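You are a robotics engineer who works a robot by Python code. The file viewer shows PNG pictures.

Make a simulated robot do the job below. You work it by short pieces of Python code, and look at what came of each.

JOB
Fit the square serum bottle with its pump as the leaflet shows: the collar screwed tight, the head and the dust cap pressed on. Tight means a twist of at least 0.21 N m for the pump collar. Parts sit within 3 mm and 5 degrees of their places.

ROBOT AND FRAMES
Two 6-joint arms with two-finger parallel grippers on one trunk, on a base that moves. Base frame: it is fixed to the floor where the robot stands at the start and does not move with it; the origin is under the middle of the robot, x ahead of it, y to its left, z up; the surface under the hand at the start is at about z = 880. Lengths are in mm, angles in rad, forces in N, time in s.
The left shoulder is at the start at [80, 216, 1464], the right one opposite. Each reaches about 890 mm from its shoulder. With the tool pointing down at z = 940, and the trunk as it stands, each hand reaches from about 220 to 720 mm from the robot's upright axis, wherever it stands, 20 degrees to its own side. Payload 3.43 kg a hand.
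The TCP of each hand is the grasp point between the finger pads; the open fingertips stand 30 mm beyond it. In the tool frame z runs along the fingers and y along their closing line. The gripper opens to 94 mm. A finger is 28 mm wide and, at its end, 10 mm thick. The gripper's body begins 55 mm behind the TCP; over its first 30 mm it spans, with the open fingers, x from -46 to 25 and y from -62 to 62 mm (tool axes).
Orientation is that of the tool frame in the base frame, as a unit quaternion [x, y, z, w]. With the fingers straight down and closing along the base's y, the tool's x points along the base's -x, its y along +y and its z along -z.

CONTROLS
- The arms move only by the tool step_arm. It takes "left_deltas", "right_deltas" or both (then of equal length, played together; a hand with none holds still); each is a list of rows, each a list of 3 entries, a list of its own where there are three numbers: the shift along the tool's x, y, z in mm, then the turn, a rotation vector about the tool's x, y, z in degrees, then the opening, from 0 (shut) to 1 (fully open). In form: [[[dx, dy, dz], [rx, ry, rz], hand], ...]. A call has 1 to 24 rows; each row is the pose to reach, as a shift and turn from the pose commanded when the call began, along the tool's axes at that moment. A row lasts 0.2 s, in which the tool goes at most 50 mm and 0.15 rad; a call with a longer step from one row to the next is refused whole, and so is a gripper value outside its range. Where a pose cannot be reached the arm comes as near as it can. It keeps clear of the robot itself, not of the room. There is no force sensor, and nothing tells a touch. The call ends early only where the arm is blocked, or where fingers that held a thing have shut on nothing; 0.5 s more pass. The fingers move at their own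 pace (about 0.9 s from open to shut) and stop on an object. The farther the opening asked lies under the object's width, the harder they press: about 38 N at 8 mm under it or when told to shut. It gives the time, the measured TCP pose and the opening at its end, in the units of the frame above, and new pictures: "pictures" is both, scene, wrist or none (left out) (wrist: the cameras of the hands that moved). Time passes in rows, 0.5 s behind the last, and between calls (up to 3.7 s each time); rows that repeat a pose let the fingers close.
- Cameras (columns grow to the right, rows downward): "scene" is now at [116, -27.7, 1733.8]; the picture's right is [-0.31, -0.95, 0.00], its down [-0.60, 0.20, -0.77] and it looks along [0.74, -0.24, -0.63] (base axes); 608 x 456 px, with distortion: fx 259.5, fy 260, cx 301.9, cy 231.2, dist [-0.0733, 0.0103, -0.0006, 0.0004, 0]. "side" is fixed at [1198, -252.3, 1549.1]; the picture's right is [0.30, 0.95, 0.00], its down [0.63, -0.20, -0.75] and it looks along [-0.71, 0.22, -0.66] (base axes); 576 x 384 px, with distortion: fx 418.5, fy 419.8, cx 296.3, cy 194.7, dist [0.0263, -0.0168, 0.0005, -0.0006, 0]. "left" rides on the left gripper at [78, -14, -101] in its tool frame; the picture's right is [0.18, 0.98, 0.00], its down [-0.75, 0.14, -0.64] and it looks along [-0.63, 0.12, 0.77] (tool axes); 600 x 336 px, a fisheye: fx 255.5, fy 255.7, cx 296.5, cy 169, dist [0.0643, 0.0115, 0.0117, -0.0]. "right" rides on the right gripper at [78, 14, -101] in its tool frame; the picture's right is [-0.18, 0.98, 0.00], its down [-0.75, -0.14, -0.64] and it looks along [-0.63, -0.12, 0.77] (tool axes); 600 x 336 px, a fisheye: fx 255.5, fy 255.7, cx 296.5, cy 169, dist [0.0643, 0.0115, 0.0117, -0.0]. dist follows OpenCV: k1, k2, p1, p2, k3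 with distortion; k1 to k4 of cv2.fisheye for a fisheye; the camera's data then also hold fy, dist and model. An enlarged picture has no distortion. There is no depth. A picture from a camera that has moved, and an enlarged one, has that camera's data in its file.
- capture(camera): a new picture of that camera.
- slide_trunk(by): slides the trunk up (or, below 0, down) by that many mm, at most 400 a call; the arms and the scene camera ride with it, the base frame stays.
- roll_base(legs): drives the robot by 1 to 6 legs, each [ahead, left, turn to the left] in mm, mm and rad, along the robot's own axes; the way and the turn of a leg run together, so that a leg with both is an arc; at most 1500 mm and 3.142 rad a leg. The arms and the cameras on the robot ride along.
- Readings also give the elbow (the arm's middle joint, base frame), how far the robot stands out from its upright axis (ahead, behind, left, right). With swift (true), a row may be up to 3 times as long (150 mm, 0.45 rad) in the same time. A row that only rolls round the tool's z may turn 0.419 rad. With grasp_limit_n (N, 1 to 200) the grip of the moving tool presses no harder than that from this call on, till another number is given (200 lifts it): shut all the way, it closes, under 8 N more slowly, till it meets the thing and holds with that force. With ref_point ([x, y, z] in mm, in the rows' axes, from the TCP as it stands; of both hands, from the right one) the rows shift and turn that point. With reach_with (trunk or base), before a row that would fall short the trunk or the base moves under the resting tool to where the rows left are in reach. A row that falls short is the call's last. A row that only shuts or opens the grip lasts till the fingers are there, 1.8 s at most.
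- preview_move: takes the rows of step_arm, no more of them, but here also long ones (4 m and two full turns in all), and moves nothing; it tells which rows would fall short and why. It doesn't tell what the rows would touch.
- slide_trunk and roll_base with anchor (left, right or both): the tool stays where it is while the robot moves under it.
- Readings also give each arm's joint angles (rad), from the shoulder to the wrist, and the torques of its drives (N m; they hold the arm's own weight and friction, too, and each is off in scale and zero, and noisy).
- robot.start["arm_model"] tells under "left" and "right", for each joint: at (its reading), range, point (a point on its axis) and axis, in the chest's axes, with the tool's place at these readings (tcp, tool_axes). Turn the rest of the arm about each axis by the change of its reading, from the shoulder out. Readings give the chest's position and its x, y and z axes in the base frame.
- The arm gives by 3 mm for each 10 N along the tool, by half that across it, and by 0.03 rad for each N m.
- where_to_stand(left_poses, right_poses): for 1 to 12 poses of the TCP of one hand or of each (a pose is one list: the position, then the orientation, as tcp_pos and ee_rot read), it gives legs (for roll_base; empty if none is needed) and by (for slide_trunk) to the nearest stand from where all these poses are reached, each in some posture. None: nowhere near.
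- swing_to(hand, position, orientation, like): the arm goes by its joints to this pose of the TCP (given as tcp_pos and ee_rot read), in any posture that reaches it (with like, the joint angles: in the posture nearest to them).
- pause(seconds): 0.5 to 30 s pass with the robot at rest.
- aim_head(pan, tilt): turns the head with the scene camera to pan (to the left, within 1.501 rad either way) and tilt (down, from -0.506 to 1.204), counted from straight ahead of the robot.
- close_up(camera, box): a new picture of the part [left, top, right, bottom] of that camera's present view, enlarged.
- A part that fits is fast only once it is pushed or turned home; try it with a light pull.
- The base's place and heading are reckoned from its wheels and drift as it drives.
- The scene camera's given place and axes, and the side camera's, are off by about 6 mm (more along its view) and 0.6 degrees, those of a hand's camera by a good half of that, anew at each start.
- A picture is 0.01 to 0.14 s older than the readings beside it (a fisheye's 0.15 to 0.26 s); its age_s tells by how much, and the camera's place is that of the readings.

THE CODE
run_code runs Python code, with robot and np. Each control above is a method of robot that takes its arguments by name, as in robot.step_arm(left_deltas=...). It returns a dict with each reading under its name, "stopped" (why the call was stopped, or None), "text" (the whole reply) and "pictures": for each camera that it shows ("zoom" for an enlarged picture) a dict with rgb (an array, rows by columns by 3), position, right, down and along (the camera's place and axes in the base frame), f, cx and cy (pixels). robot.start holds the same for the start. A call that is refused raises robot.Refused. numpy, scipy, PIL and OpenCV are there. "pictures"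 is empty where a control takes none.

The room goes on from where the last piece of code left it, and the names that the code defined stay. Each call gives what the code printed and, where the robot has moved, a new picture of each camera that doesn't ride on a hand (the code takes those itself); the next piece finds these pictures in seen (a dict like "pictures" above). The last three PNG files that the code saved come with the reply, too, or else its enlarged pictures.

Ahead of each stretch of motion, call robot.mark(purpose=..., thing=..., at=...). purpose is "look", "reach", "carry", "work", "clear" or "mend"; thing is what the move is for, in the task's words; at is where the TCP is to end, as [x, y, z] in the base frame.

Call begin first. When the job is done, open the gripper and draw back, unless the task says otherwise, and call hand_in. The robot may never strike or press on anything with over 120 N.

Request:
begin()

```text
The code runs in /workdir/runs/start0.
t: 0.0
left_tcp_pos: [469.6, 196.8, 998.8]
left_ee_rot: [0.0, 1.0, 0.0, 0.001]
left_opening: 93.9
left_joint angles: [-0.047, 0.134, 0.0, 1.854, 0.0, -1.988, 0.047]
left_joint torques: [-0.82, 10.22, -0.55, 6.28, 0.03, -0.07, -0.08]
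left_elbow: [165.9, 213.3, 1110.1]
right_tcp_pos: [542.0, -336.5, 1000.2]
right_ee_rot: [0.0, 1.0, 0.0, 0.0]
right_opening: 94.1
right_joint angles: [0.258, 0.367, 0.0, 1.527, 0.0, -1.894, -0.258]
right_joint torques: [-0.03, 8.85, 0.55, 4.85, 0.13, -0.04, -0.09]
right_elbow: [236.7, -257.4, 1140.0]
trunk travel left (down, up): [-796.0, 44.0]
robot x, y, heading: [-2.1, -0.6, -0.006]
stands out: [588.0, 332.0, 304.0, 399.0]
chest position: [0.5, 0.2, 1464.8]
chest axes: [[1.0, 0.0, -0.0002], [0.0, 1.0, 0.0], [0.0002, 0.0, 1.0]]
head pan, tilt: [-0.312, 0.688]
at 0 s; pictures: scene, side
```

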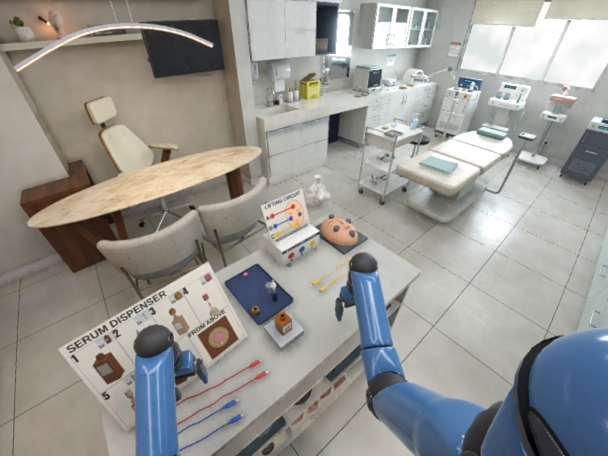

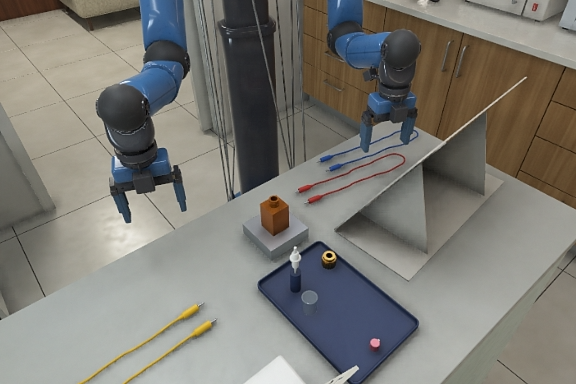

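```python
from PIL import Image
print(robot.start.keys())
def sv(p,name):
    Image.fromarray(p['rgb']).save(name)
r=robot.close_up(camera='scene',box=[50,255,260,435]); sv(r['pictures']['zoom'],'a.png'); print(r['text'], r['pictures']['zoom']['rgb'].shape)
r=robot.close_up(camera='scene',box=[215,255,325,355]); sv(r['pictures']['zoom'],'b.png')
r=robot.close_up(camera='side',box=[230,180,430,384]); sv(r['pictures']['zoom'],'c.png')
print({k:v for k,v in r['pictures']['zoom'].items() if k!='rgb'})
print(robot.start['arm_model'])
```

```text
dict_keys(['stopped', 'text', 't', 'left_tcp_pos', 'left_ee_rot', 'left_opening', 'left_joint angles', 'left_joint torques', 'left_elbow', 'right_tcp_pos', 'right_ee_rot', 'right_opening', 'right_joint angles', 'right_joint torques', 'right_elbow', 'trunk travel left (down, up)', 'robot x, y, heading', 'stands out', 'chest position', 'chest axes', 'head pan, tilt', 'pictures', 'arm_model'])
2.23 times; it has an f, cx and cy of its own (454, 608, 3)
{'position': array([1198. , -252.3, 1549.1]), 'right': array([0.2988, 0.9543, 0.    ]), 'down': array([ 0.6342, -0.1986, -0.7472]), 'along': array([-0.7131,  0.2233, -0.6646]), 'f': 794.1, 'cx': 224.1, 'cy': 27.7, 'age_s': 0.084}
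{'left': {'at': [-0.04765, 0.13491, 0.0, 1.85284, 0.0, -1.98776, 0.04765], 'range': [[-1.8675, 1.8675], [-1.15192, 2.16421], [0.0, 0.0], [0.03491, 2.56563], [-2.86234, 2.86234], [-2.00713, 2.00713], [-3.00197, 3.00197]], 'point': [[79.6, 215.7, 102.1], [79.7, 215.7, 0.2], [94.3, 215.0, -107.5], [165.0, 211.6, -353.9], [272.8, 206.5, -346.6], [470.0, 197.1, -259.1], [470.0, 197.1, -329.1]], 'axis': [[-0.0002, 0.0, 1.0], [-0.0475, -0.9989, 0.0], [0.0, 0.0, 0.0], [-0.0475, -0.9989, 0.0], [-0.9132, 0.0435, -0.4051], [-0.0475, -0.9989, 0.0], [-0.0003, 0.0, 1.0]], 'slides': [False, False, False, False, False, False, False], 'tcp': [470.1, 197.1, -464.1], 'tool_axes': [[-1.0, 0.0, -0.0003], [0.0, 1.0, 0.0], [0.0003, 0.0, -1.0]]}, 'right': {'at': [0.25744, 0.36669, 0.0, 1.52699, 0.0, -1.89368, -0.25744], 'range': [[-1.8675, 1.8675], [-1.15192, 2.16421], [0.0, 0.0], [0.03491, 2.56563], [-2.86234, 2.86234], [-2.00713, 2.00713], [-3.00197, 3.00197]], 'point': [[79.6, -215.6, 102.1], [79.7, -215.6, 0.2], [117.4, -225.5, -101.3], [238.8, -257.5, -324.8], [343.3, -285.0, -327.6], [541.4, -337.2, -259.1], [541.4, -337.2, -329.1]], 'axis': [[0.0002, 0.0, -1.0], [-0.2547, -0.967, 0.0], [0.0, 0.0, 0.0], [-0.2547, -0.967, 0.0], [0.917, -0.2415, 0.3175], [-0.2547, -0.967, 0.0], [0.0002, -0.0001, -1.0]], 'slides': [False, False, False, False, False, False, False], 'tcp': [541.4, -337.2, -464.1], 'tool_axes': [[-1.0, 0.0, -0.0002], [0.0, 1.0, -0.0001], [0.0002, -0.0001, -1.0]]}}
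at 0 s; pictures: a.png, b.png, c.png
```

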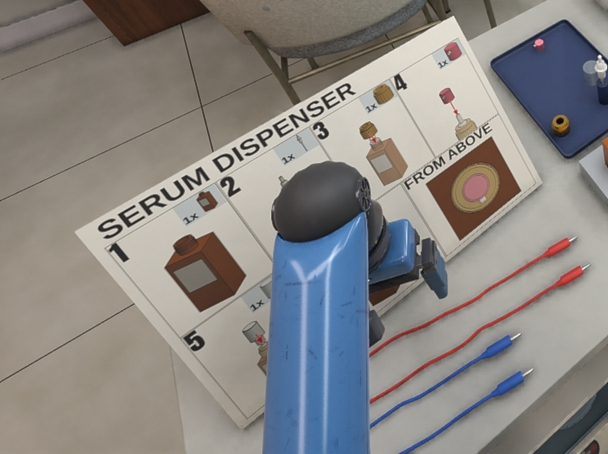

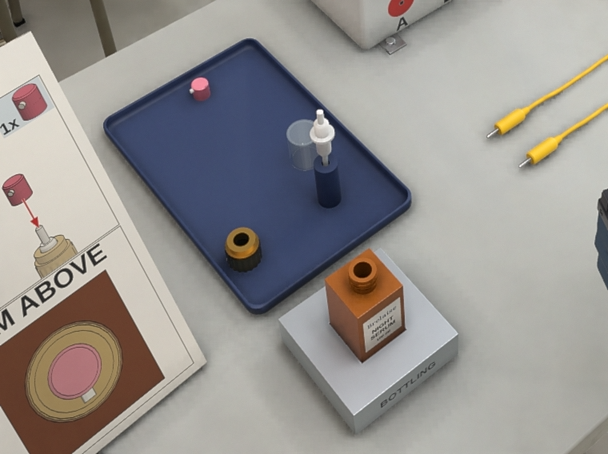

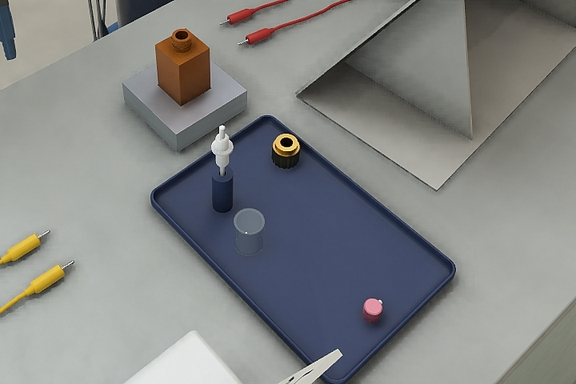

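```python
r=robot.capture(camera='left'); sv(r['pictures']['left'],'a.png')
print({k:v for k,v in r['pictures']['left'].items() if k!='rgb'})
r=robot.close_up(camera='scene',box=[160,265,250,365]); sv(r['pictures']['zoom'],'b.png')
r=robot.close_up(camera='scene',box=[60,300,180,430]); sv(r['pictures']['zoom'],'c.png')
```

```text
{'position': array([ 392.9,  181.6, 1099.2]), 'right': array([-1.847e-01,  9.828e-01, -2.000e-04]), 'down': array([0.754 , 0.1418, 0.6414]), 'along': array([ 0.6304,  0.1184, -0.7672]), 'f': 255.5, 'cx': 296.5, 'cy': 169.0, 'fy': 255.7, 'dist': array([ 0.0643,  0.0115,  0.0117, -0.    ]), 'model': 'fisheye', 'age_s': 0.211}
at 0 s; pictures: a.png, b.png, c.png
```

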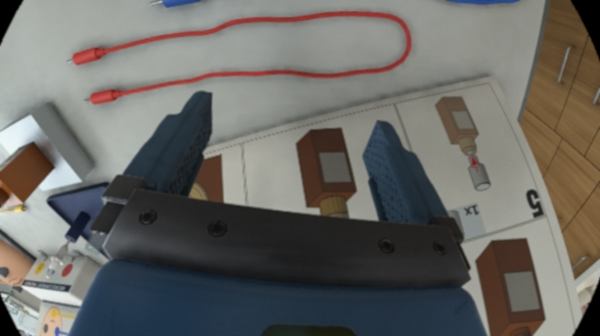

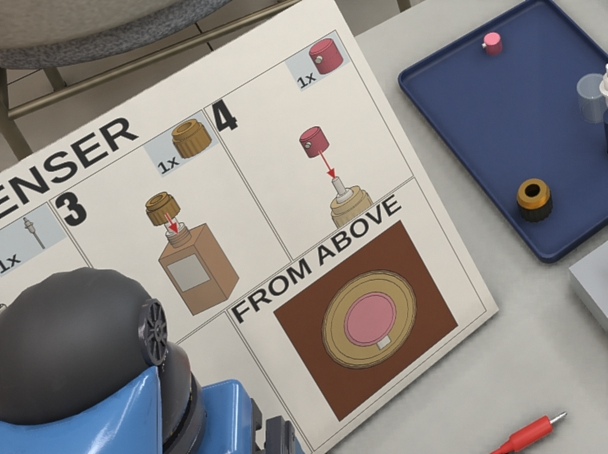

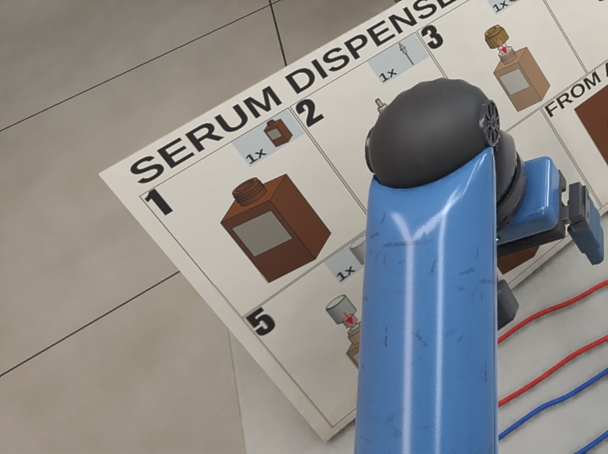

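```python
def zoom(cam,box,name=None,rot=False):
    r=robot.close_up(camera=cam,box=[int(round(b)) for b in box]); p=r['pictures']['zoom']
    if name:
        Image.fromarray(p['rgb'][::-1,::-1] if rot else p['rgb']).save(name)
    return p
z1=zoom('left',[240,70,540,240],'a.png',True)
z2=zoom('scene',[188,310,245,365],'b.png')
z3=zoom('scene',[185,265,235,320],'c.png')
```

```text
at 0 s; pictures: a.png, b.png, c.png
```

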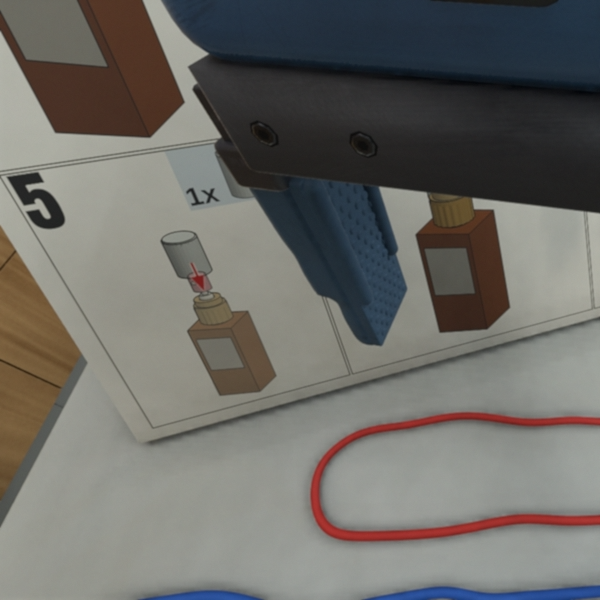

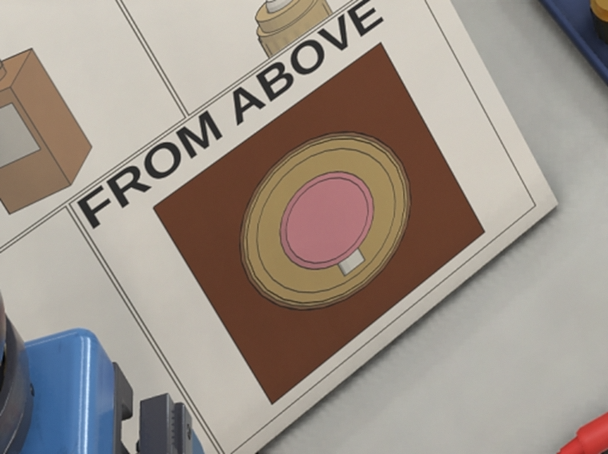

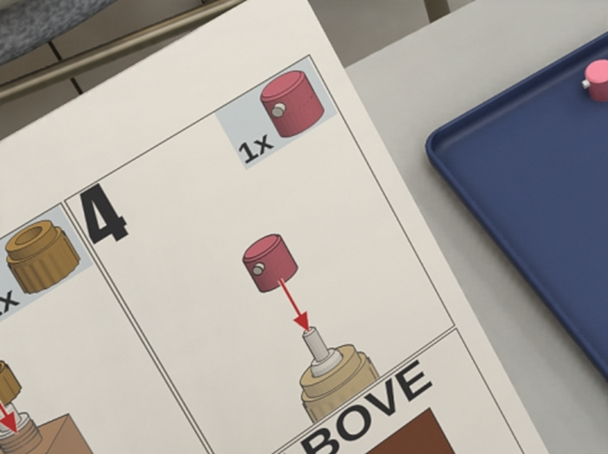

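```python
S1=zoom('scene',[258,300,310,350],'a.png')
D1=zoom('side',[235,188,315,262],'b.png')
D2=zoom('side',[270,240,350,320],'c.png')
for p in (S1,D1,D2): print({k:v for k,v in p.items() if k!='rgb'},p['rgb'].shape)
```

```text
{'position': array([ 116. ,  -27.7, 1733.8]), 'right': array([-0.3073, -0.9516,  0.    ]), 'down': array([-0.604 ,  0.195 , -0.7728]), 'along': array([ 0.7354, -0.2375, -0.6347]), 'f': 2275.9, 'cx': 464.2, 'cy': -605.5, 'age_s': 0.094} (454, 608, 3)
{'position': array([1198. , -252.3, 1549.1]), 'right': array([0.2988, 0.9543, 0.    ]), 'down': array([ 0.6342, -0.1986, -0.7472]), 'along': array([-0.7131,  0.2233, -0.6646]), 'f': 2179.7, 'cx': 398.6, 'cy': 34.8, 'age_s': 0.084} (384, 576, 3)
{'position': array([1198. , -252.3, 1549.1]), 'right': array([0.2988, 0.9543, 0.    ]), 'down': array([ 0.6342, -0.1986, -0.7472]), 'along': array([-0.7131,  0.2233, -0.6646]), 'f': 2022.7, 'cx': 221.7, 'cy': -218.2, 'age_s': 0.084} (384, 576, 3)
at 0 s; pictures: a.png, b.png, c.png
```

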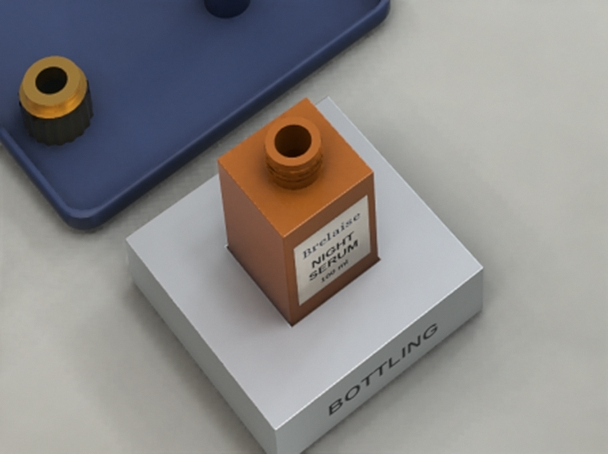

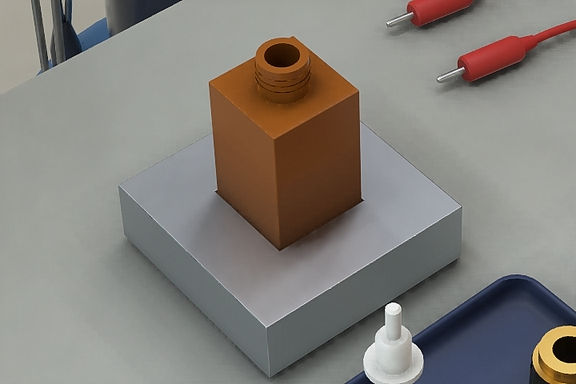

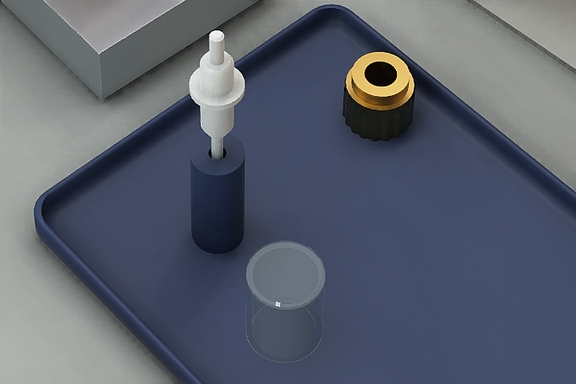

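```python
S2=zoom('scene',[245,275,290,320],'a.png')
S3=zoom('scene',[235,265,257,283],'b.png')
D3=zoom('side',[360,332,392,358],'c.png')
for p in (S2,S3,D3): print({k:v for k,v in p.items() if k!='rgb'},p['rgb'].shape)
```

```text
{'position': array([ 116. ,  -27.7, 1733.8]), 'right': array([-0.3073, -0.9516,  0.    ]), 'down': array([-0.604 ,  0.195 , -0.7728]), 'along': array([ 0.7354, -0.2375, -0.6347]), 'f': 2566.2, 'cx': 647.9, 'cy': -433.4, 'age_s': 0.094} (454, 608, 3)
{'position': array([ 116. ,  -27.7, 1733.8]), 'right': array([-0.3073, -0.9516,  0.    ]), 'down': array([-0.604 ,  0.195 , -0.7728]), 'along': array([ 0.7354, -0.2375, -0.6347]), 'f': 3571.0, 'cx': 1078.3, 'cy': -364.9, 'age_s': 0.094} (454, 608, 3)
{'position': array([1198. , -252.3, 1549.1]), 'right': array([0.2988, 0.9543, 0.    ]), 'down': array([ 0.6342, -0.1986, -0.7472]), 'along': array([-0.7131,  0.2233, -0.6646]), 'f': 6241.4, 'cx': -897.0, 'cy': -2033.5, 'age_s': 0.084} (384, 576, 3)
at 0 s; pictures: a.png, b.png, c.png
```

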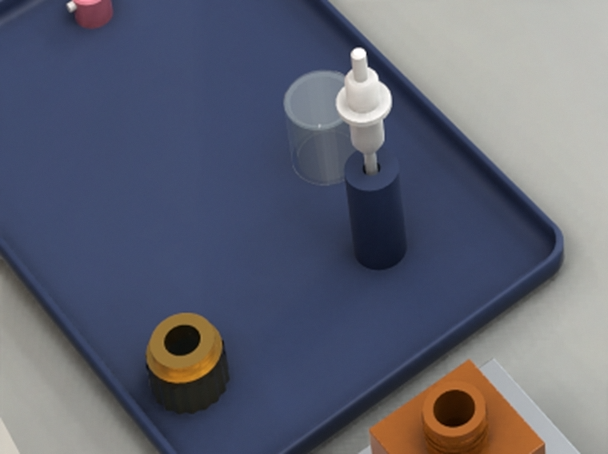

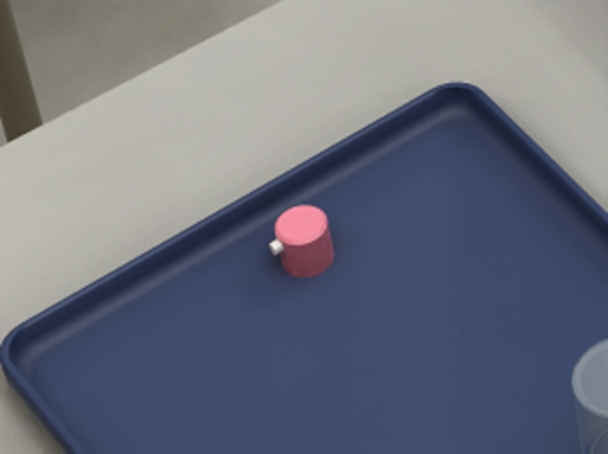

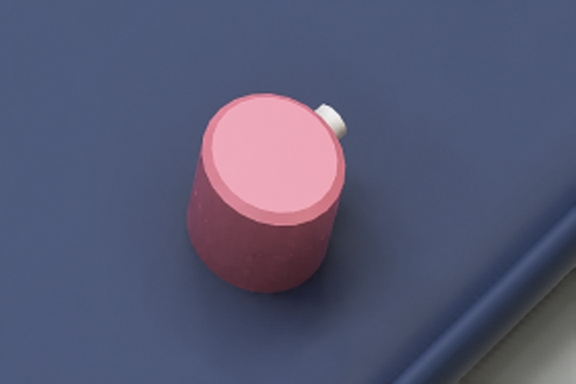

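```python
np.set_printoptions(precision=2,suppress=True,linewidth=150)
def ray(p,u,v):
    x=(u-p['cx'])/p['f']; y=(v-p['cy'])/p.get('fy',p['f'])
    d=np.array(p['along'])+x*np.array(p['right'])+y*np.array(p['down'])
    return np.array(p['position'],float), d/np.linalg.norm(d)
def tri(*obs):
    A=np.zeros((3,3)); b=np.zeros(3); rs=[ray(*o) for o in obs]
    for o,d in rs:
        M=np.eye(3)-np.outer(d,d); A+=M; b+=M@o
    X=np.linalg.solve(A,b)
    return X,[float(np.round(np.linalg.norm(np.cross(X-o,d)),1)) for o,d in rs]
def onz(p,u,v,z):
    o,d=ray(p,u,v); return o+d*(z-o[2])/d[2]
def proj(p,X):
    d=np.array(X)-p['position']; z=d@p['along']
    return np.stack([p['cx']+p['f']*(d@p['right'])/z,p['cy']+p.get('fy',p['f'])*(d@p['down'])/z],-1)
pts={'neck':((S1,293,139),(D1,282,54)),
'bt_front':((S1,285,237),(D1,294,38)),
'bt_left':((S1,218,160),(D1,359,91)),
'bt_right':((S1,374,173),(D1,209,82)),
'bt_back':((S1,307,98),(D1,275,139)),
'hold_left':((S1,126,241),(D1,462,207)),
'hold_right':((S1,483,268),(D1,119,185)),
'hold_back':((S1,329,97),(D1,268,327)),
'pocket_left':((S1,225,246),(D1,364,200)),
'pocket_right':((S1,381,259),(D1,215,192)),
'pump_top':((S2,359,52),(D2,217,35)),
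'pump_fl':((S2,364,100),(D2,217,84)),
'sleeve_top':((S2,372,170),(D2,217,154)),
'collar_top':((S2,182,339),(D2,380,73)),
'cap_top':((S2,320,99),(D2,286,274)),
'head_top':((S3,302,224),(D3,274,154))}
P={}
for k,v in pts.items():
    P[k],e=tri(*v); print(k,P[k],e)
```

```text
neck [ 589.69 -111.46  985.2 ] [2.4, 2.4]
bt_front [ 562.73 -100.21  967.47] [2.8, 2.8]
bt_left [600.81 -84.21 967.87] [2.6, 2.6]
bt_right [ 577.64 -138.62  967.42] [2.6, 2.6]
bt_back [ 616.47 -122.61  967.66] [2.9, 2.9]
hold_left [616.26 -46.06 906.12] [2.9, 2.9]
hold_right [ 561.75 -176.59  906.06] [2.7, 2.7]
hold_back [ 654.28 -138.6   906.3 ] [3.6, 3.6]
pocket_left [601.4  -82.96 907.11] [2.6, 2.6]
pocket_right [ 577.67 -139.8   906.14] [2.6, 2.6]
pump_top [ 735.56 -112.71  997.11] [3.3, 3.3]
pump_fl [ 735.42 -112.65  969.74] [3.2, 3.2]
sleeve_top [ 735.11 -112.68  928.06] [3.3, 3.3]
collar_top [698.94 -30.7  905.54] [2.9, 2.9]
cap_top [ 785.88 -102.    914.93] [3.6, 3.6]
head_top [890.71 -21.97 895.52] [4.3, 4.3]
at 0 s; pictures: none, as the robot has not moved
```

```python
S4=zoom('scene',[200,250,480,456],'a.png')
D4=zoom('side',[130,60,370,230],'b.png')
D5=zoom('side',[0,0,576,384],'c.png')
q=[0,1,0,0]
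print(robot.where_to_stand(right_poses=[[590,-111,1000]+q,[590,-111,1090]+q,[735,-112,1070]+q,[890,-22,915]+q,[890,-22,1040]+q]))
print(robot.where_to_stand(left_poses=[[590,-111,1000]+q,[590,-111,1090]+q,[735,-112,1070]+q,[890,-22,915]+q,[890,-22,1040]+q]))
```

```text
{'stopped': None, 'text': 'legs: None\nby: None', 'legs': None, 'by': None, 'pictures': {}}
{'stopped': None, 'text': 'legs: None\nby: None', 'legs': None, 'by': None, 'pictures': {}}
at 0 s; pictures: scene, side, a.png, b.png, c.png
```

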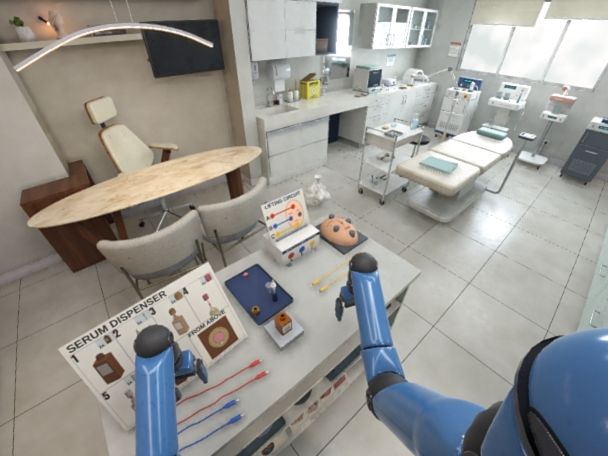

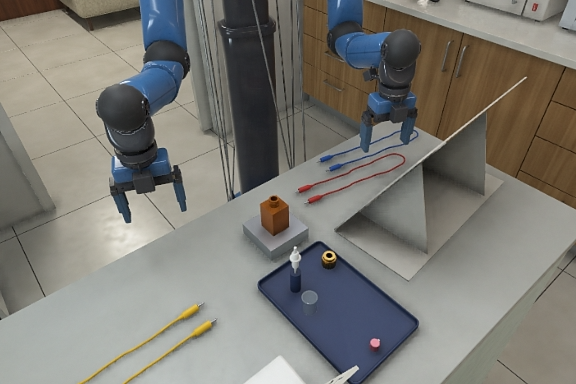

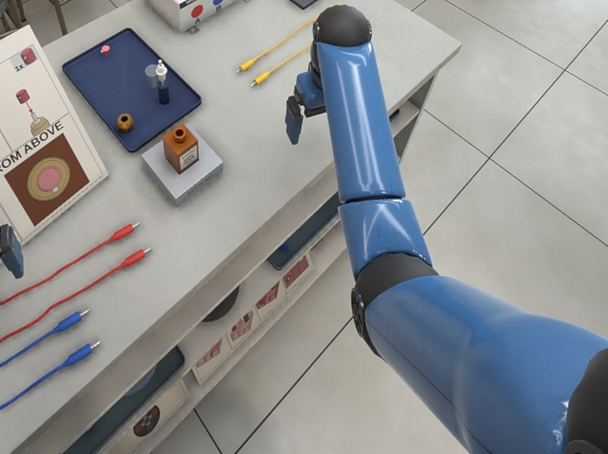

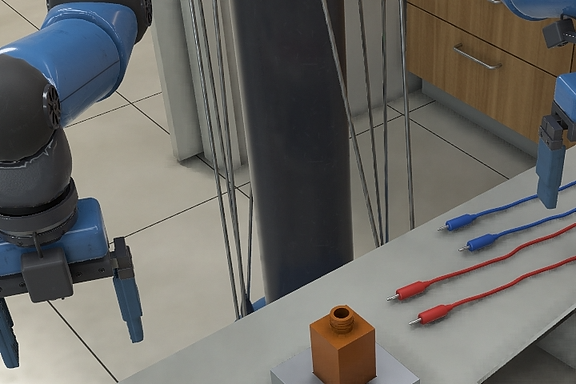

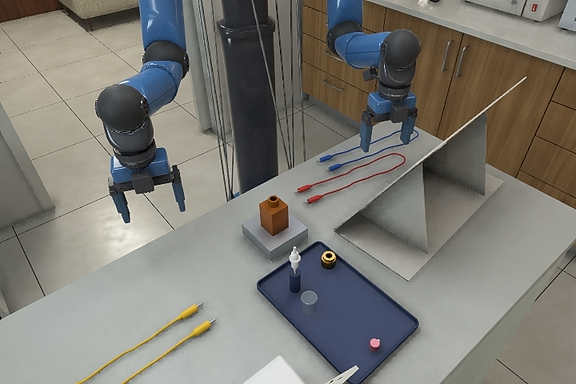

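```python
from scipy.spatial.transform import Rotation as Rot
for uv in [(461,43),(330,167),(200,289),(30,448)]: print('S',onz(S4,*uv,880))
for uv in [(5,318),(240,196),(412,127)]: print('D',onz(D5,*uv,880))
print('leaflet', [onz(D5,*uv,880) for uv in [(334,231),(410,280),(503,203)]])
for name,pos in [('bottle',[590,-111,1000]),('pump',[735,-112,985]),('collar',[699,-31,915]),('cap',[786,-102,925]),('head',[890,-22,915])]:
    print(name,'R',robot.where_to_stand(right_poses=[pos+q])['text'].replace('\n',' '),'L',robot.where_to_stand(left_poses=[pos+q])['text'].replace('\n',' '))
```

```text
S [ 679.78 -765.18  880.  ]
S [ 508.32 -359.6   880.  ]
S [395.24 -89.39 880.  ]
S [293.49 154.92 880.  ]
D [ 642.12 -625.55  880.  ]
D [ 444.92 -155.34  880.  ]
D [298.11 384.52 880.  ]
leaflet [array([618.44,  16.54, 880.  ]), array([784.74, 110.07, 880.  ]), array([652.59, 425.86, 880.  ])]
bottle R legs: [[75.0, 0.0, 0.0]] by: 0.0 L legs: [[75.0, -150.0, 0.0]] by: 0.0
pump R legs: [[75.0, 0.0, 0.0], [0.0, 0.0, 0.524]] by: 0.0 L legs: [[225.0, -375.0, 0.0]] by: 0.0
collar R legs: [[75.0, 0.0, 0.0], [0.0, 0.0, 0.524]] by: -100.0 L legs: [[150.0, -225.0, 0.0]] by: -100.0
cap R legs: [[75.0, -75.0, 0.0], [0.0, 0.0, 1.047]] by: -100.0 L legs: [[225.0, -375.0, 0.0]] by: -100.0
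head R legs: [[75.0, -75.0, 0.0], [0.0, 0.0, 1.047]] by: -200.0 L legs: [[150.0, -300.0, 0.0], [0.0, 0.0, -0.524]] by: -200.0
at 0 s; pictures: scene, side
```

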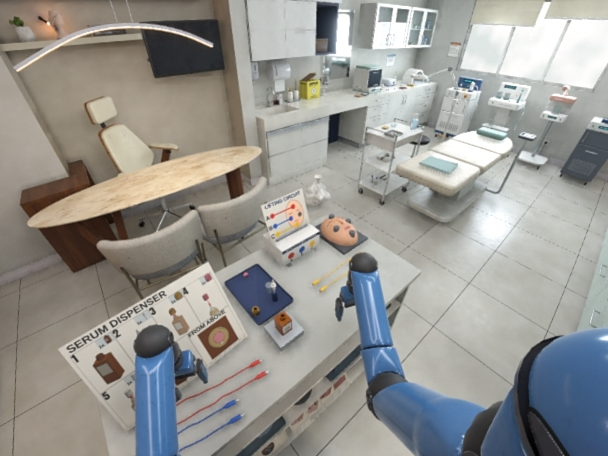

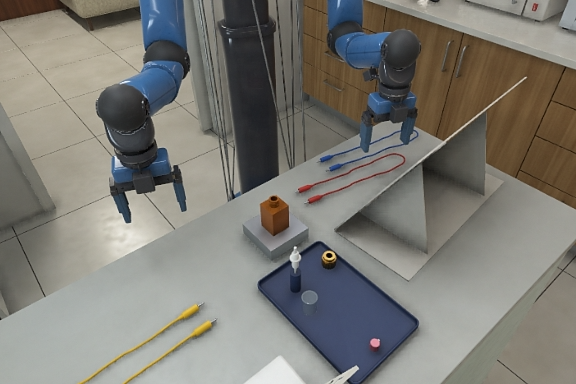

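```python
r=robot.capture(camera='right'); R0=r['pictures']['right']; sv(R0,'a.png')
D6=zoom('side',[100,160,200,230],'b.png')
S6=zoom('scene',[320,280,370,330],'c.png')
st=robot.start
for h in ('right','left'):
    T=np.array(st[h+'_tcp_pos'])
    for s in (-1,1):
        print(h,s,proj(D6,T+[0,s*52,-30]),proj(S6,T+[0,s*52,-30]))
```

```text
right -1 [176.15 312.45] [469.2  249.38]
right 1 [471.87 252.78] [220.92 323.08]
left -1 [1464.23  -58.37] [-969.47  906.48]
left 1 [1680.62  -99.5 ] [-1335.39  1023.46]
at 0 s; pictures: a.png, b.png, c.png
```

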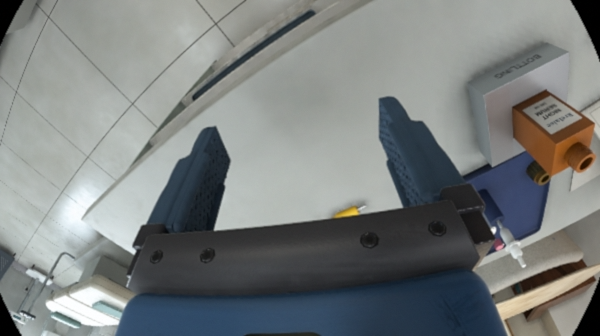

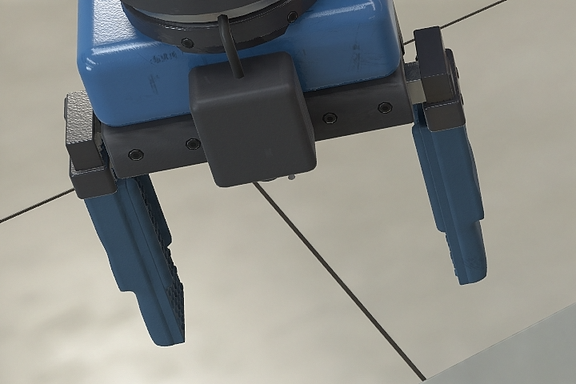

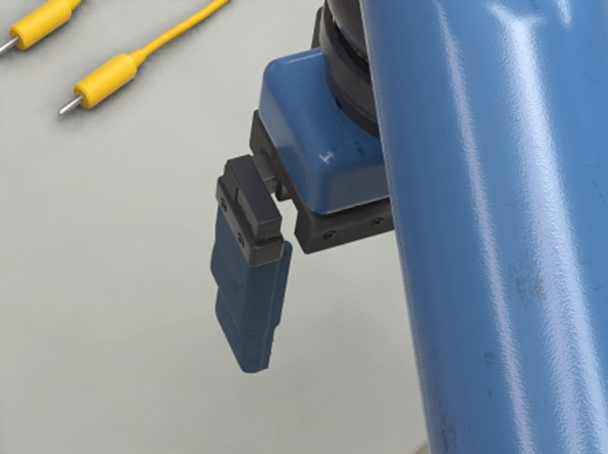

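```python
from scipy.optimize import least_squares
AM=robot.start['arm_model']
def fk(h,qj):
    m=AM[h]; R=np.eye(3); t=np.zeros(3); pts=[]
    for i in range(7):
        p=np.array(m['point'][i]); a=np.array(m['axis'][i]); pts.append(R@p+t)
        if np.linalg.norm(a)<.5: continue
        Ri=Rot.from_rotvec(a/np.linalg.norm(a)*(qj[i]-m['at'][i])).as_matrix()
        t=t+R@(p-Ri@p); R=R@Ri
    return R@np.array(m['tcp'])+t, R@np.array(m['tool_axes']).T, np.array(pts)
def Rz(d): return Rot.from_euler('z',d,degrees=True).as_matrix()
def Ry(d): return Rot.from_euler('y',d,degrees=True).as_matrix()
RD=np.diag([-1.,1,-1])
def ori(yaw,tilt=0): return Rz(yaw)@Ry(-tilt)@RD
idx=[0,1,3,4,5,6]
def ik(h,pos,R,chest,head,q0=None):
    m=AM[h]; q0=np.array(m['at'] if q0 is None else q0,float)
    pc=Rz(-head)@(np.array(pos)-chest); Rc=Rz(-head)@R
    lo=np.array(m['range'])[idx,0]; hi=np.array(m['range'])[idx,1]
    def f(x):
        qq=np.zeros(7); qq[idx]=x; p,Rr,_=fk(h,qq)
        return np.r_[p-pc,200*Rot.from_matrix(Rr@Rc.T).as_rotvec()]
    s=least_squares(f,np.clip(q0[idx],lo+1e-3,hi-1e-3),bounds=(lo,hi))
    qq=np.zeros(7); qq[idx]=s.x
    return qq,np.linalg.norm(s.fun)
print(ori(0,30)[:,2])
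def tcp_for(tip,R,back=30): return np.array(tip,float)-back*R[:,2]
for base,head in [((0,0),15),((40,-20),10),((-20,30),22.8),((60,0),0)]:
    print('stand',base,head)
    for name,tip,yaw,tilt in [('pump',(735,-112,985),10,30),('pumpup',(735,-112,1060),10,30),('overb',(590,-111,1110),10,30),('inb',(590,-111,1003),10,30),
       ('collar',(699,-31,887),20,0),('collover',(590,-111,1045),20,0),('head',(890,-22,890),-15,30),('headb',(590,-111,1045),53,30),('cap',(786,-102,900),10,30),('capb',(590,-111,1075),10,30)]:
        R=ori(yaw,tilt); ok=[]
        for dz in (44,0,-50,-100,-150,-200,-250,-300):
            qq,e=ik('right',tcp_for(tip,R),R,np.array([*base,1464.8+dz]),head)
            if e<0.5: ok.append((dz,round(qq[3],2)))
        print('  ',name,[(a,float(b)) for a,b in ok])
W1=zoom('right',[460,35,600,190],'a.png')
W2=zoom('right',[130,110,250,270],'b.png')
W3=zoom('right',[350,85,490,255],'c.png')
```

```text
[ 0.5   0.   -0.87]
stand (0, 0) 15
   pump [(44, 1.31), (0, 1.43), (-50, 1.55), (-100, 1.63), (-150, 1.7), (-200, 1.74), (-250, 1.76)]
   pumpup [(44, 1.51), (0, 1.59), (-50, 1.67), (-100, 1.72), (-150, 1.76), (-200, 1.77)]
   overb [(44, 2.13), (0, 2.2), (-50, 2.26)]
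   inb [(44, 1.89), (0, 2.0), (-50, 2.1), (-100, 2.19), (-150, 2.25)]
   collar [(0, 0.43), (-50, 0.79), (-100, 0.98), (-150, 1.1), (-200, 1.19)]
   collover [(44, 1.65)]
   head [(-250, 0.27), (-300, 0.51)]
   headb [(44, 1.86), (0, 1.95), (-50, 2.04)]
   cap [(44, 0.52), (0, 0.84), (-50, 1.06), (-100, 1.21), (-150, 1.33), (-200, 1.42), (-250, 1.48), (-300, 1.52)]
   capb [(44, 2.06), (0, 2.14), (-50, 2.22)]
stand (40, -20) 10
   pump [(44, 1.39), (0, 1.51), (-50, 1.62), (-100, 1.71), (-150, 1.77), (-200, 1.82), (-250, 1.84)]
   pumpup [(44, 1.58), (0, 1.67), (-50, 1.75), (-100, 1.8), (-150, 1.83)]
   overb [(44, 2.17), (0, 2.25)]
   inb [(44, 1.94), (0, 2.05), (-50, 2.15), (-100, 2.24), (-150, 2.3)]
   collar [(0, 0.64), (-50, 0.9), (-100, 1.06), (-150, 1.18), (-200, 1.27)]
   collover []
   head [(-200, 0.34), (-250, 0.6), (-300, 0.7)]
   headb [(44, 1.94), (0, 2.03), (-50, 2.12)]
   cap [(44, 0.73), (0, 0.97), (-50, 1.17), (-100, 1.31), (-150, 1.42), (-200, 1.51), (-250, 1.57), (-300, 1.6)]
   capb [(44, 2.11), (0, 2.19), (-50, 2.27)]
stand (-20, 30) 22.8
   pump [(44, 1.34), (0, 1.46), (-50, 1.58), (-100, 1.66), (-150, 1.73), (-200, 1.77), (-250, 1.8)]
   pumpup [(44, 1.54), (0, 1.62), (-50, 1.7), (-100, 1.75), (-150, 1.79)]
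   overb [(44, 2.15), (0, 2.22)]
   inb [(44, 1.92), (0, 2.02), (-50, 2.13), (-100, 2.21), (-150, 2.28)]
   collar [(0, 0.67), (-50, 0.92), (-100, 1.08), (-150, 1.2)]
   collover []
   head [(-200, 0.48), (-250, 0.66), (-300, 0.75)]
   headb [(44, 1.86), (0, 1.95), (-50, 2.03)]
   cap [(44, 0.62), (0, 0.9), (-50, 1.11), (-100, 1.26), (-150, 1.37), (-200, 1.46), (-250, 1.52), (-300, 1.56)]
   capb [(44, 2.08), (0, 2.17), (-50, 2.24)]
stand (60, 0) 0
   pump [(44, 1.32), (0, 1.45), (-50, 1.56), (-100, 1.65), (-150, 1.71), (-200, 1.75), (-250, 1.78)]
   pumpup [(44, 1.52), (0, 1.6), (-50, 1.68), (-100, 1.74), (-150, 1.77), (-200, 1.78)]
   overb [(44, 2.13), (0, 2.2), (-50, 2.26)]
   inb [(44, 1.89), (0, 2.0), (-50, 2.1), (-100, 2.19), (-150, 2.25)]
   collar [(0, 0.39), (-50, 0.77), (-100, 0.96), (-150, 1.09), (-200, 1.18)]
   collover [(44, 1.65)]
   head [(-300, 0.46)]
   headb [(44, 1.89), (0, 1.98), (-50, 2.06)]
   cap [(44, 0.56), (0, 0.86), (-50, 1.08), (-100, 1.23), (-150, 1.34), (-200, 1.43), (-250, 1.49), (-300, 1.53)]
   capb [(44, 2.06), (0, 2.14), (-50, 2.22)]
at 0 s; pictures: a.png, b.png, c.png
```

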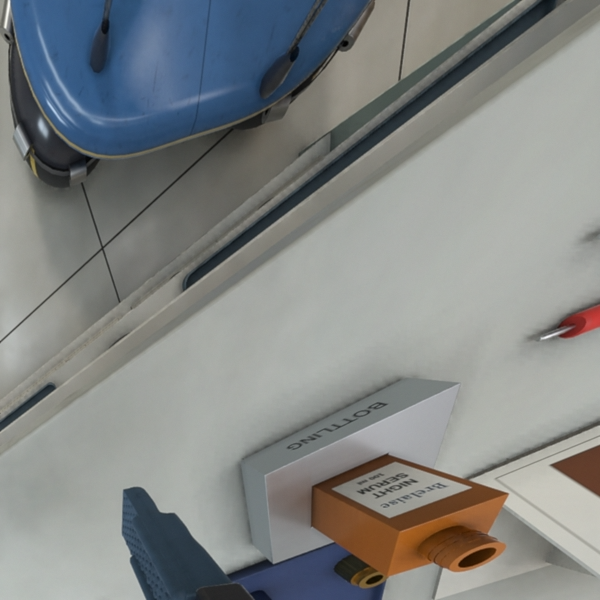

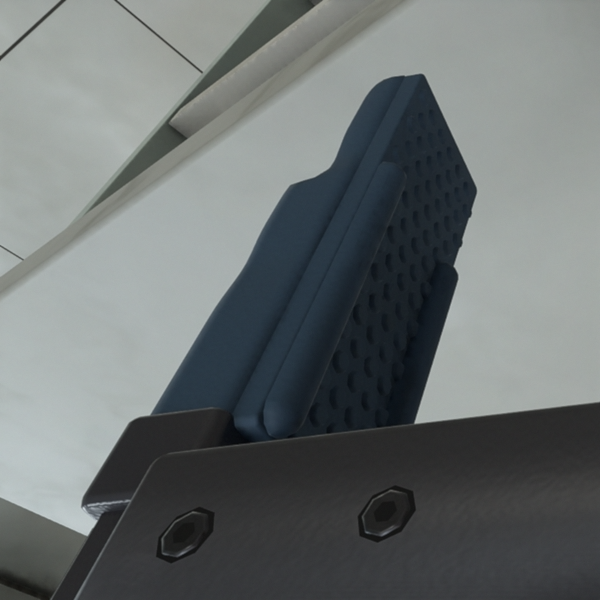

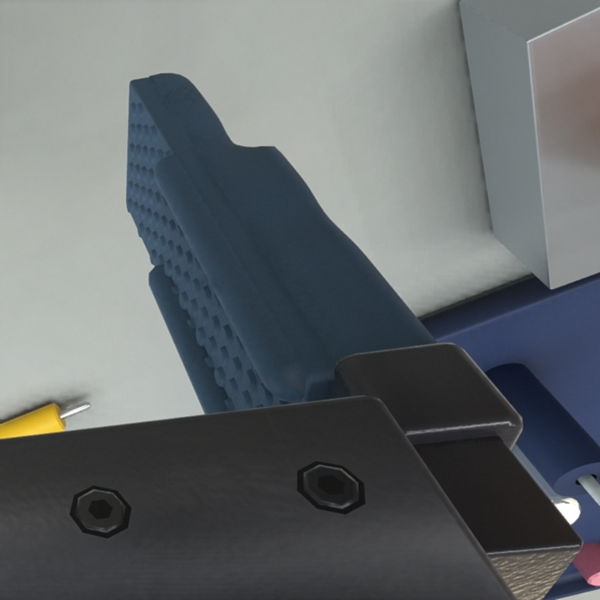

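```python
def Rc(p):
    M=np.array([p['right'],p['down'],p['along']],float).T
    U,_,Vt=np.linalg.svd(M); return U@Vt
for p in (S1,S2,S3,S4,S6): p['cam']='scene'; p['ep']=0
for p in (D1,D2,D3,D4,D5,D6): p['cam']='side'; p['ep']=0
for p in (W1,W2,W3): p['cam']='right'; p['ep']=0
T0=np.array(st['right_tcp_pos']); RT0=Rot.from_quat(st['right_ee_rot']).as_matrix()
for p,uv,y in [(W2,(423,74),-47),(W2,(477,192),-47),(W3,(131,81),47),(W3,(127,210),47)]:
    o,d=ray(p,*uv); o=RT0.T@(o-T0); d=RT0.T@d
    print(o, o+d*(y-o[1])/d[1], o+d*(30-o[2])/d[2])
for uv in [(60,187),(100,157),(230,128),(370,10),(5,70)]: print('base',onz(W1,*uv,100),onz(W1,*uv,200))
L1=zoom('left',[0,90,110,260],'a.png'); L1['cam']='left'; L1['ep']=0
W4=zoom('right',[505,85,600,180],'b.png'); W4['cam']='right'; W4['ep']=0
W5=zoom('right',[480,215,540,275],'c.png'); W5['cam']='right'; W5['ep']=0
```

```text
[  77.9   13.4 -100.2] [ 13.75 -47.    27.47] [ 12.48 -48.2   30.  ]
[  77.9   13.4 -100.2] [-13.62 -47.    27.83] [-15.17 -48.02  30.  ]
[  77.9   13.4 -100.2] [15.83 47.   24.5 ] [13.1  48.48 30.  ]
[  77.9   13.4 -100.2] [-11.49  47.    24.14] [-15.7   48.58  30.  ]
base [ 208.28 -216.45  100.  ] [ 233.85 -227.11  200.  ]
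base [ 185.97 -127.36  100.  ] [ 213.77 -146.93  200.  ]
base [200.55 137.5  100.  ] [226.89  91.46 200.  ]
base [123.04 350.15 100.  ] [157.14 282.85 200.  ]
base [  56.66 -304.44  100.  ] [  97.39 -306.31  200.  ]
at 0 s; pictures: a.png, b.png, c.png
```

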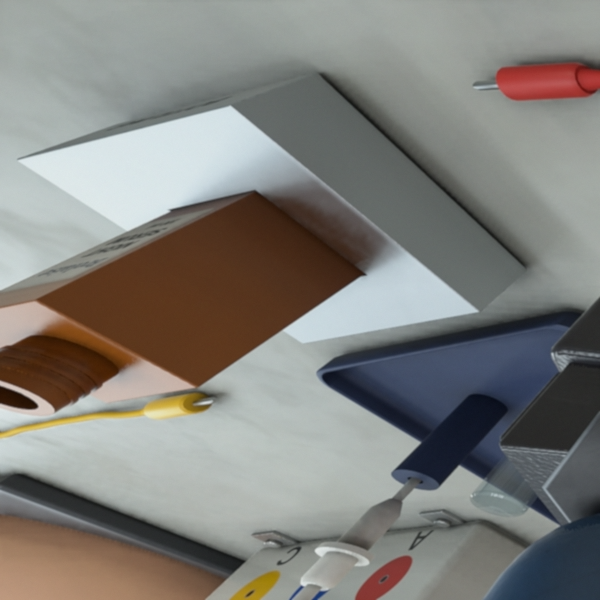

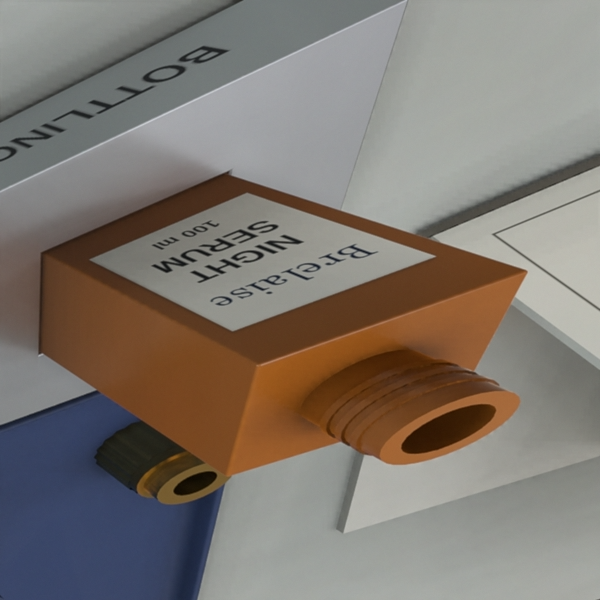

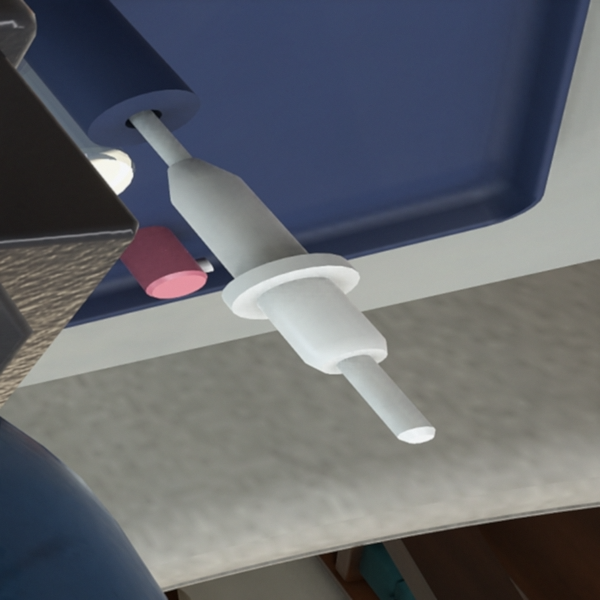

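```python
OBS=[]   # (point name, picture, u, v, sigma px)
def add(name,p,u,v,s=1.5): OBS.append((name,p,u,v,s))
for k,v in pts.items():
    for o in v: add(k,*o)
add('hold_front',S1,277,428); add('hold_front',W1,460,381); add('hold_front',L1,229,105)
add('hold_right',W1,265,474); add('hold_back',W1,273,563); add('hold_right',L1,19,158); add('hold_left',L1,479,312); add('hold_back',L1,305,344,2.5)
add('bt_front',W4,528,271); add('bt_right',W4,259,365); add('bt_back',W4,229,476); add('neck',W4,450,428)
add('bt_front',L1,38,300); add('bt_left',L1,196,388)
add('pocket_right',W4,41,252,2.5); add('pocket_left',L1,366,274,2.5)
add('collar_top',W4,195,483); add('pump_top',W5,416,434,2.5); add('sleeve_top',W5,144,118,2.5); add('pump_fl',W5,293,291,3); add('head_top',W5,177,284,2.5)
add('sleeve_top',L1,415,480)
TOBS=[]  # points fixed in the tool: (tool xyz, picture, tcp, Rtool, u, v, sigma)
CN={'right':np.array([78,14,-101.]),'left':np.array([78,-14,-101.])}
RCT={'right':RT0.T@Rc(W2)}
RCT['left']=Rot.from_quat(st['left_ee_rot']).as_matrix().T@Rc(L1)
def toolpose(p):
    R=Rc(p)@RCT[p['cam']].T; return np.array(p['position'])-R@CN[p['cam']],R
print(toolpose(W2)[0],T0, RCT['right'])
CAMS=['scene','side','right','left']
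SOL={'cam':{c:np.zeros(6) for c in CAMS},'ep':{},'pts':dict(P)}
def corrected(p,cam=None,ep=None):
    c=(cam or SOL['cam'])[p['cam']]; R=Rc(p)
    pos=np.array(p['position'])+R@c[:3]; R=R@Rot.from_rotvec(c[3:]).as_matrix()
    e=(SOL['ep'] if ep is None else ep).get(p['ep'])
    if e is not None and p['cam']!='side':
        Re=Rot.from_rotvec([0,0,e[2]]).as_matrix(); pos=Re@pos+[e[0],e[1],0]; R=Re@R
    return dict(position=pos,right=R[:,0],down=R[:,1],along=R[:,2],f=p['f'],cx=p['cx'],cy=p['cy'],rgb=p['rgb'])
def ba(eps=(),extra=None,verbose=True):
    names=sorted({o[0] for o in OBS})
    for n in names:
        if n not in SOL['pts']:
            SOL['pts'][n]=tri(*[(corrected(o[1]),o[2],o[3]) for o in OBS if o[0]==n])[0]
    x0=np.r_[np.concatenate([SOL['cam'][c] for c in CAMS]),np.concatenate([SOL['ep'].get(e,np.zeros(3)) for e in eps]+[np.zeros(0)]),np.concatenate([SOL['pts'][n] for n in names])]
    def un(x):
        cam={c:x[6*i:6*i+6] for i,c in enumerate(CAMS)}; ep={e:x[24+3*i:27+3*i] for i,e in enumerate(eps)}
        k=24+3*len(eps); return cam,ep,{n:x[k+3*i:k+3*i+3] for i,n in enumerate(names)}
    def f(x):
        cam,ep,X=un(x); cache={}; res=[]
        def cc(p):
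            if id(p) not in cache: cache[id(p)]=corrected(p,cam,ep)
            return cache[id(p)]
        for n,p,u,v,s in OBS:
            c=cc(p); depth=(X[n]-c['position'])@c['along']
            res.append((proj(c,X[n])-[u,v])/np.hypot(s,0.3*p['f']/depth))
        for xt,p,T,R,u,v,s in TOBS: res.append((proj(cc(p),T+R@np.array(xt))-[u,v])/s)
        for c in CAMS:
            k=1 if c in('scene','side') else .55
            res.append(cam[c]/(k*np.array([4,4,6,.007,.007,.007])))
        for e in eps: res.append(ep[e]/[4,4,.006])
        if extra: res.append(extra(X))
        return np.concatenate(res)
    s=least_squares(f,x0,loss='soft_l1',f_scale=2,x_scale='jac')
    SOL['cam'],SOL['ep'],X=un(s.x); SOL['pts'].update(X)
    sd=np.sqrt(np.diag(np.linalg.inv(s.jac.T@s.jac))); _,_,SD=un(sd)
    if verbose:
        for c in CAMS: print(c,SOL['cam'][c][:3],np.degrees(SOL['cam'][c][3:]))
        for e in eps: print('ep',e,SOL['ep'][e][:2],np.degrees(SOL['ep'][e][2]))
        for n in names: print(n,X[n],SD[n])
        rr=s.fun[:2*(len(OBS)+len(TOBS))].reshape(-1,2); print('rms',np.sqrt((rr**2).mean()))
        for o,e in zip(OBS+TOBS,rr):
            if np.linalg.norm(e)>2.2: print('  big',o[0],o[1]['cam'],e)
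Tw,Rw=toolpose(W2)
for p,uv,xt in [(W2,(423,74),(13.8,-47.3,28)),(W2,(477,192),(-13.8,-47.3,28)),(W3,(131,81),(13.8,47.3,28)),(W3,(127,210),(-13.8,47.3,28))]:
    TOBS.append((xt,p,Tw,Rw,*uv,5))
TOBS.append(((-13.8,-47.3,28),D6,T0,RT0,185,342,4))
ba()
```

```text
[ 542.1 -337.1  999.4] [ 542.  -336.5 1000.2] [[-0.18 -0.75 -0.63]
 [ 0.98 -0.14 -0.12]
 [ 0.   -0.64  0.77]]
scene [-0.6 -2.7  7. ] [-0.01 -0.49 -0.4 ]
side [0.64 0.04 3.97] [ 0.18 -0.08  0.04]
right [-0.89 -1.15  0.58] [-0.28 -0.05  0.17]
left [0.84 1.65 0.97] [ 0.02  0.03 -0.15]
bt_back [ 618.81 -120.42  973.43] [1.1  1.08 1.22]
bt_front [565.08 -98.24 973.38] [0.98 1.17 1.2 ]
bt_left [602.7  -82.45 973.55] [1.15 1.18 1.27]
bt_right [ 580.8  -136.59  973.41] [1.   1.05 1.2 ]
cap_top [785.95 -98.97 920.31] [1.61 1.26 1.67]
collar_top [699.23 -28.79 910.52] [1.44 1.38 1.57]
head_top [889.07 -18.71 899.76] [1.98 1.53 1.87]
hold_back [ 656.17 -135.9   912.37] [1.23 1.09 1.44]
hold_front [526.77 -83.35 913.03] [1.02 1.23 1.36]
hold_left [617.61 -44.66 912.39] [1.28 1.28 1.46]
hold_right [ 564.78 -174.13  912.51] [1.02 1.02 1.39]
neck [ 591.86 -109.53  989.95] [1.04 1.12 1.19]
pocket_left [602.95 -81.26 913.11] [1.22 1.22 1.47]
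pocket_right [ 580.24 -137.61  912.68] [1.06 1.08 1.43]
pump_fl [ 736.14 -109.8   974.52] [1.41 1.13 1.33]
pump_top [ 736.33 -109.88 1001.4 ] [1.41 1.11 1.28]
sleeve_top [ 735.76 -109.73  934.14] [1.43 1.11 1.4 ]
rms 0.3733568321200892
at 0 s; pictures: none, as the robot has not moved
```

```python
import cv2
def C(p): return corrected(p)
def prof(p,uv,xy):
    o,d=ray(C(p),*uv); t=((np.array(xy[:2])-o[:2])@d[:2])/(d[:2]@d[:2]); X=o+t*d
    return np.round([np.sign(d[0]*(X[1]-xy[1])-d[1]*(X[0]-xy[0]))*np.linalg.norm(X[:2]-xy[:2]),X[2]],1)
def circ(c,r,ax=(0,0,1),n=72):
    ax=np.array(ax,float); ax/=np.linalg.norm(ax); a=np.cross([0,1,0],ax); a/=np.linalg.norm(a); b=np.cross(ax,a)
    t=np.linspace(0,2*np.pi,n)[:,None]; return np.array(c)+r*(np.cos(t)*a+np.sin(t)*b)
def draw(p,curves,name,s=2,crop=None,col=(0,255,0),gamma=1,dots=False):
    c=C(p) if 'cam' in p else p
    im=(255*(p['rgb']/255.)**gamma).astype(np.uint8)
    im=cv2.resize(im,None,fx=s,fy=s,interpolation=cv2.INTER_CUBIC)
    for cu in curves:
        uv=((proj(c,np.atleast_2d(cu))+.5)*s-.5)
        if dots or len(uv)==1:
            for w in uv: cv2.circle(im,tuple(int(x) for x in np.round(w)),1,col,-1)
        else: cv2.polylines(im,[np.round(uv*16).astype(np.int32)],False,col,1,cv2.LINE_AA,4)
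    if crop: im=im[int(crop[1]*s):int(crop[3]*s),int(crop[0]*s):int(crop[2]*s)]
    if name: Image.fromarray(im).save(name)
    return im
X=SOL['pts']
print('pump'); 
for uv in [(435,432),(397,437),(372,356),(338,365),(386,345),(300,356),(331,279),(257,302),(360,278),(222,294),(305,254),(236,277),(242,177),(171,202),(191,158),(168,166),(150,112),(130,121)]: print(uv,prof(W5,uv,X['pump_fl']))
print('neck',[prof(D1,uv,X['neck']) for uv in [(256,56),(308,53),(265,55),(299,53),(254,72),(311,70)]])
print('collar',[prof(D2,uv,X['collar_top']) for uv in [(351,73),(409,73),(364,73),(396,73),(346,88),(414,88),(343,115),(414,115)]])
print('cap',[prof(D2,uv,X['cap_top']) for uv in [(246,274),(326,274),(246,330),(323,330),(252,274)]])
print('head',[prof(D3,uv,X['head_top']) for uv in [(202,150),(345,170),(187,213),(329,235)]])
def rings(xy,lst): return [circ([xy[0],xy[1],z],r) for r,z in lst]
draw(D2,rings(X['collar_top'],[(12.2,910.5),(6.7,910.5),(14.5,904),(15.2,883)])+rings(X['cap_top'],[(15,920),(15,883)])+rings(X['sleeve_top'],[(10.5,934),(10.5,883)]),'a.png',crop=[150,0,450,384],s=3,gamma=.7)
draw(D3,rings(X['head_top'],[(7.1,899.8),(8.1,898.8),(8.1,883)]),'b.png')
draw(S2,rings(X['collar_top'],[(12.2,910.5),(6.7,910.5),(14.5,904),(15.2,883)])+rings(X['cap_top'],[(15,920),(15,883)])+rings(X['sleeve_top'],[(10.5,934),(10.5,883)]),'c.png',crop=[120,30,450,430],s=3,gamma=.7)
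```

```text
pump
(435, 432) [   2.3 1001.7]
(397, 437) [  -2.7 1001. ]
(372, 356) [  2.8 988.2]
(338, 365) [ -2.3 988.1]
(386, 345) [  5.6 987.2]
(300, 356) [ -6.1 985. ]
(331, 279) [  6.2 974.5]
(257, 302) [ -5.8 974.3]
(360, 278) [  9.8 975.9]
(222, 294) [ -9.6 971.1]
(305, 254) [  5.7 969.1]
(236, 277) [ -5.8 969. ]
(242, 177) [  6.6 952.3]
(171, 202) [ -6.1 952. ]
(191, 158) [  2.  945.4]
(168, 166) [ -2.2 945.2]
(150, 112) [  1.9 933.7]
(130, 121) [ -2.1 933.8]
neck [array([ 10. , 990.2]), array([ -9.8, 990.4]), array([  6.6, 990.4]), array([ -6.4, 990.6]), array([ 11.2, 982.1]), array([-10.7, 981.6])]
collar [array([ 12. , 909.4]), array([-11.5, 912.6]), array([  6.7, 909.9]), array([ -6.2, 911.7]), array([ 13.7, 899.8]), array([-14.1, 903.7]), array([ 14.3, 882.4]), array([-15.1, 886.7])]
cap [array([ 14.8, 919.9]), array([-14.5, 922. ]), array([ 14.6, 883.9]), array([-14.5, 886.1]), array([ 12.6, 919.9])]
head [array([  7.7, 896.3]), array([ -7.9, 901.4]), array([  7.8, 882.3]), array([ -8. , 887.1])]
at 0 s; pictures: a.png, b.png, c.png
```

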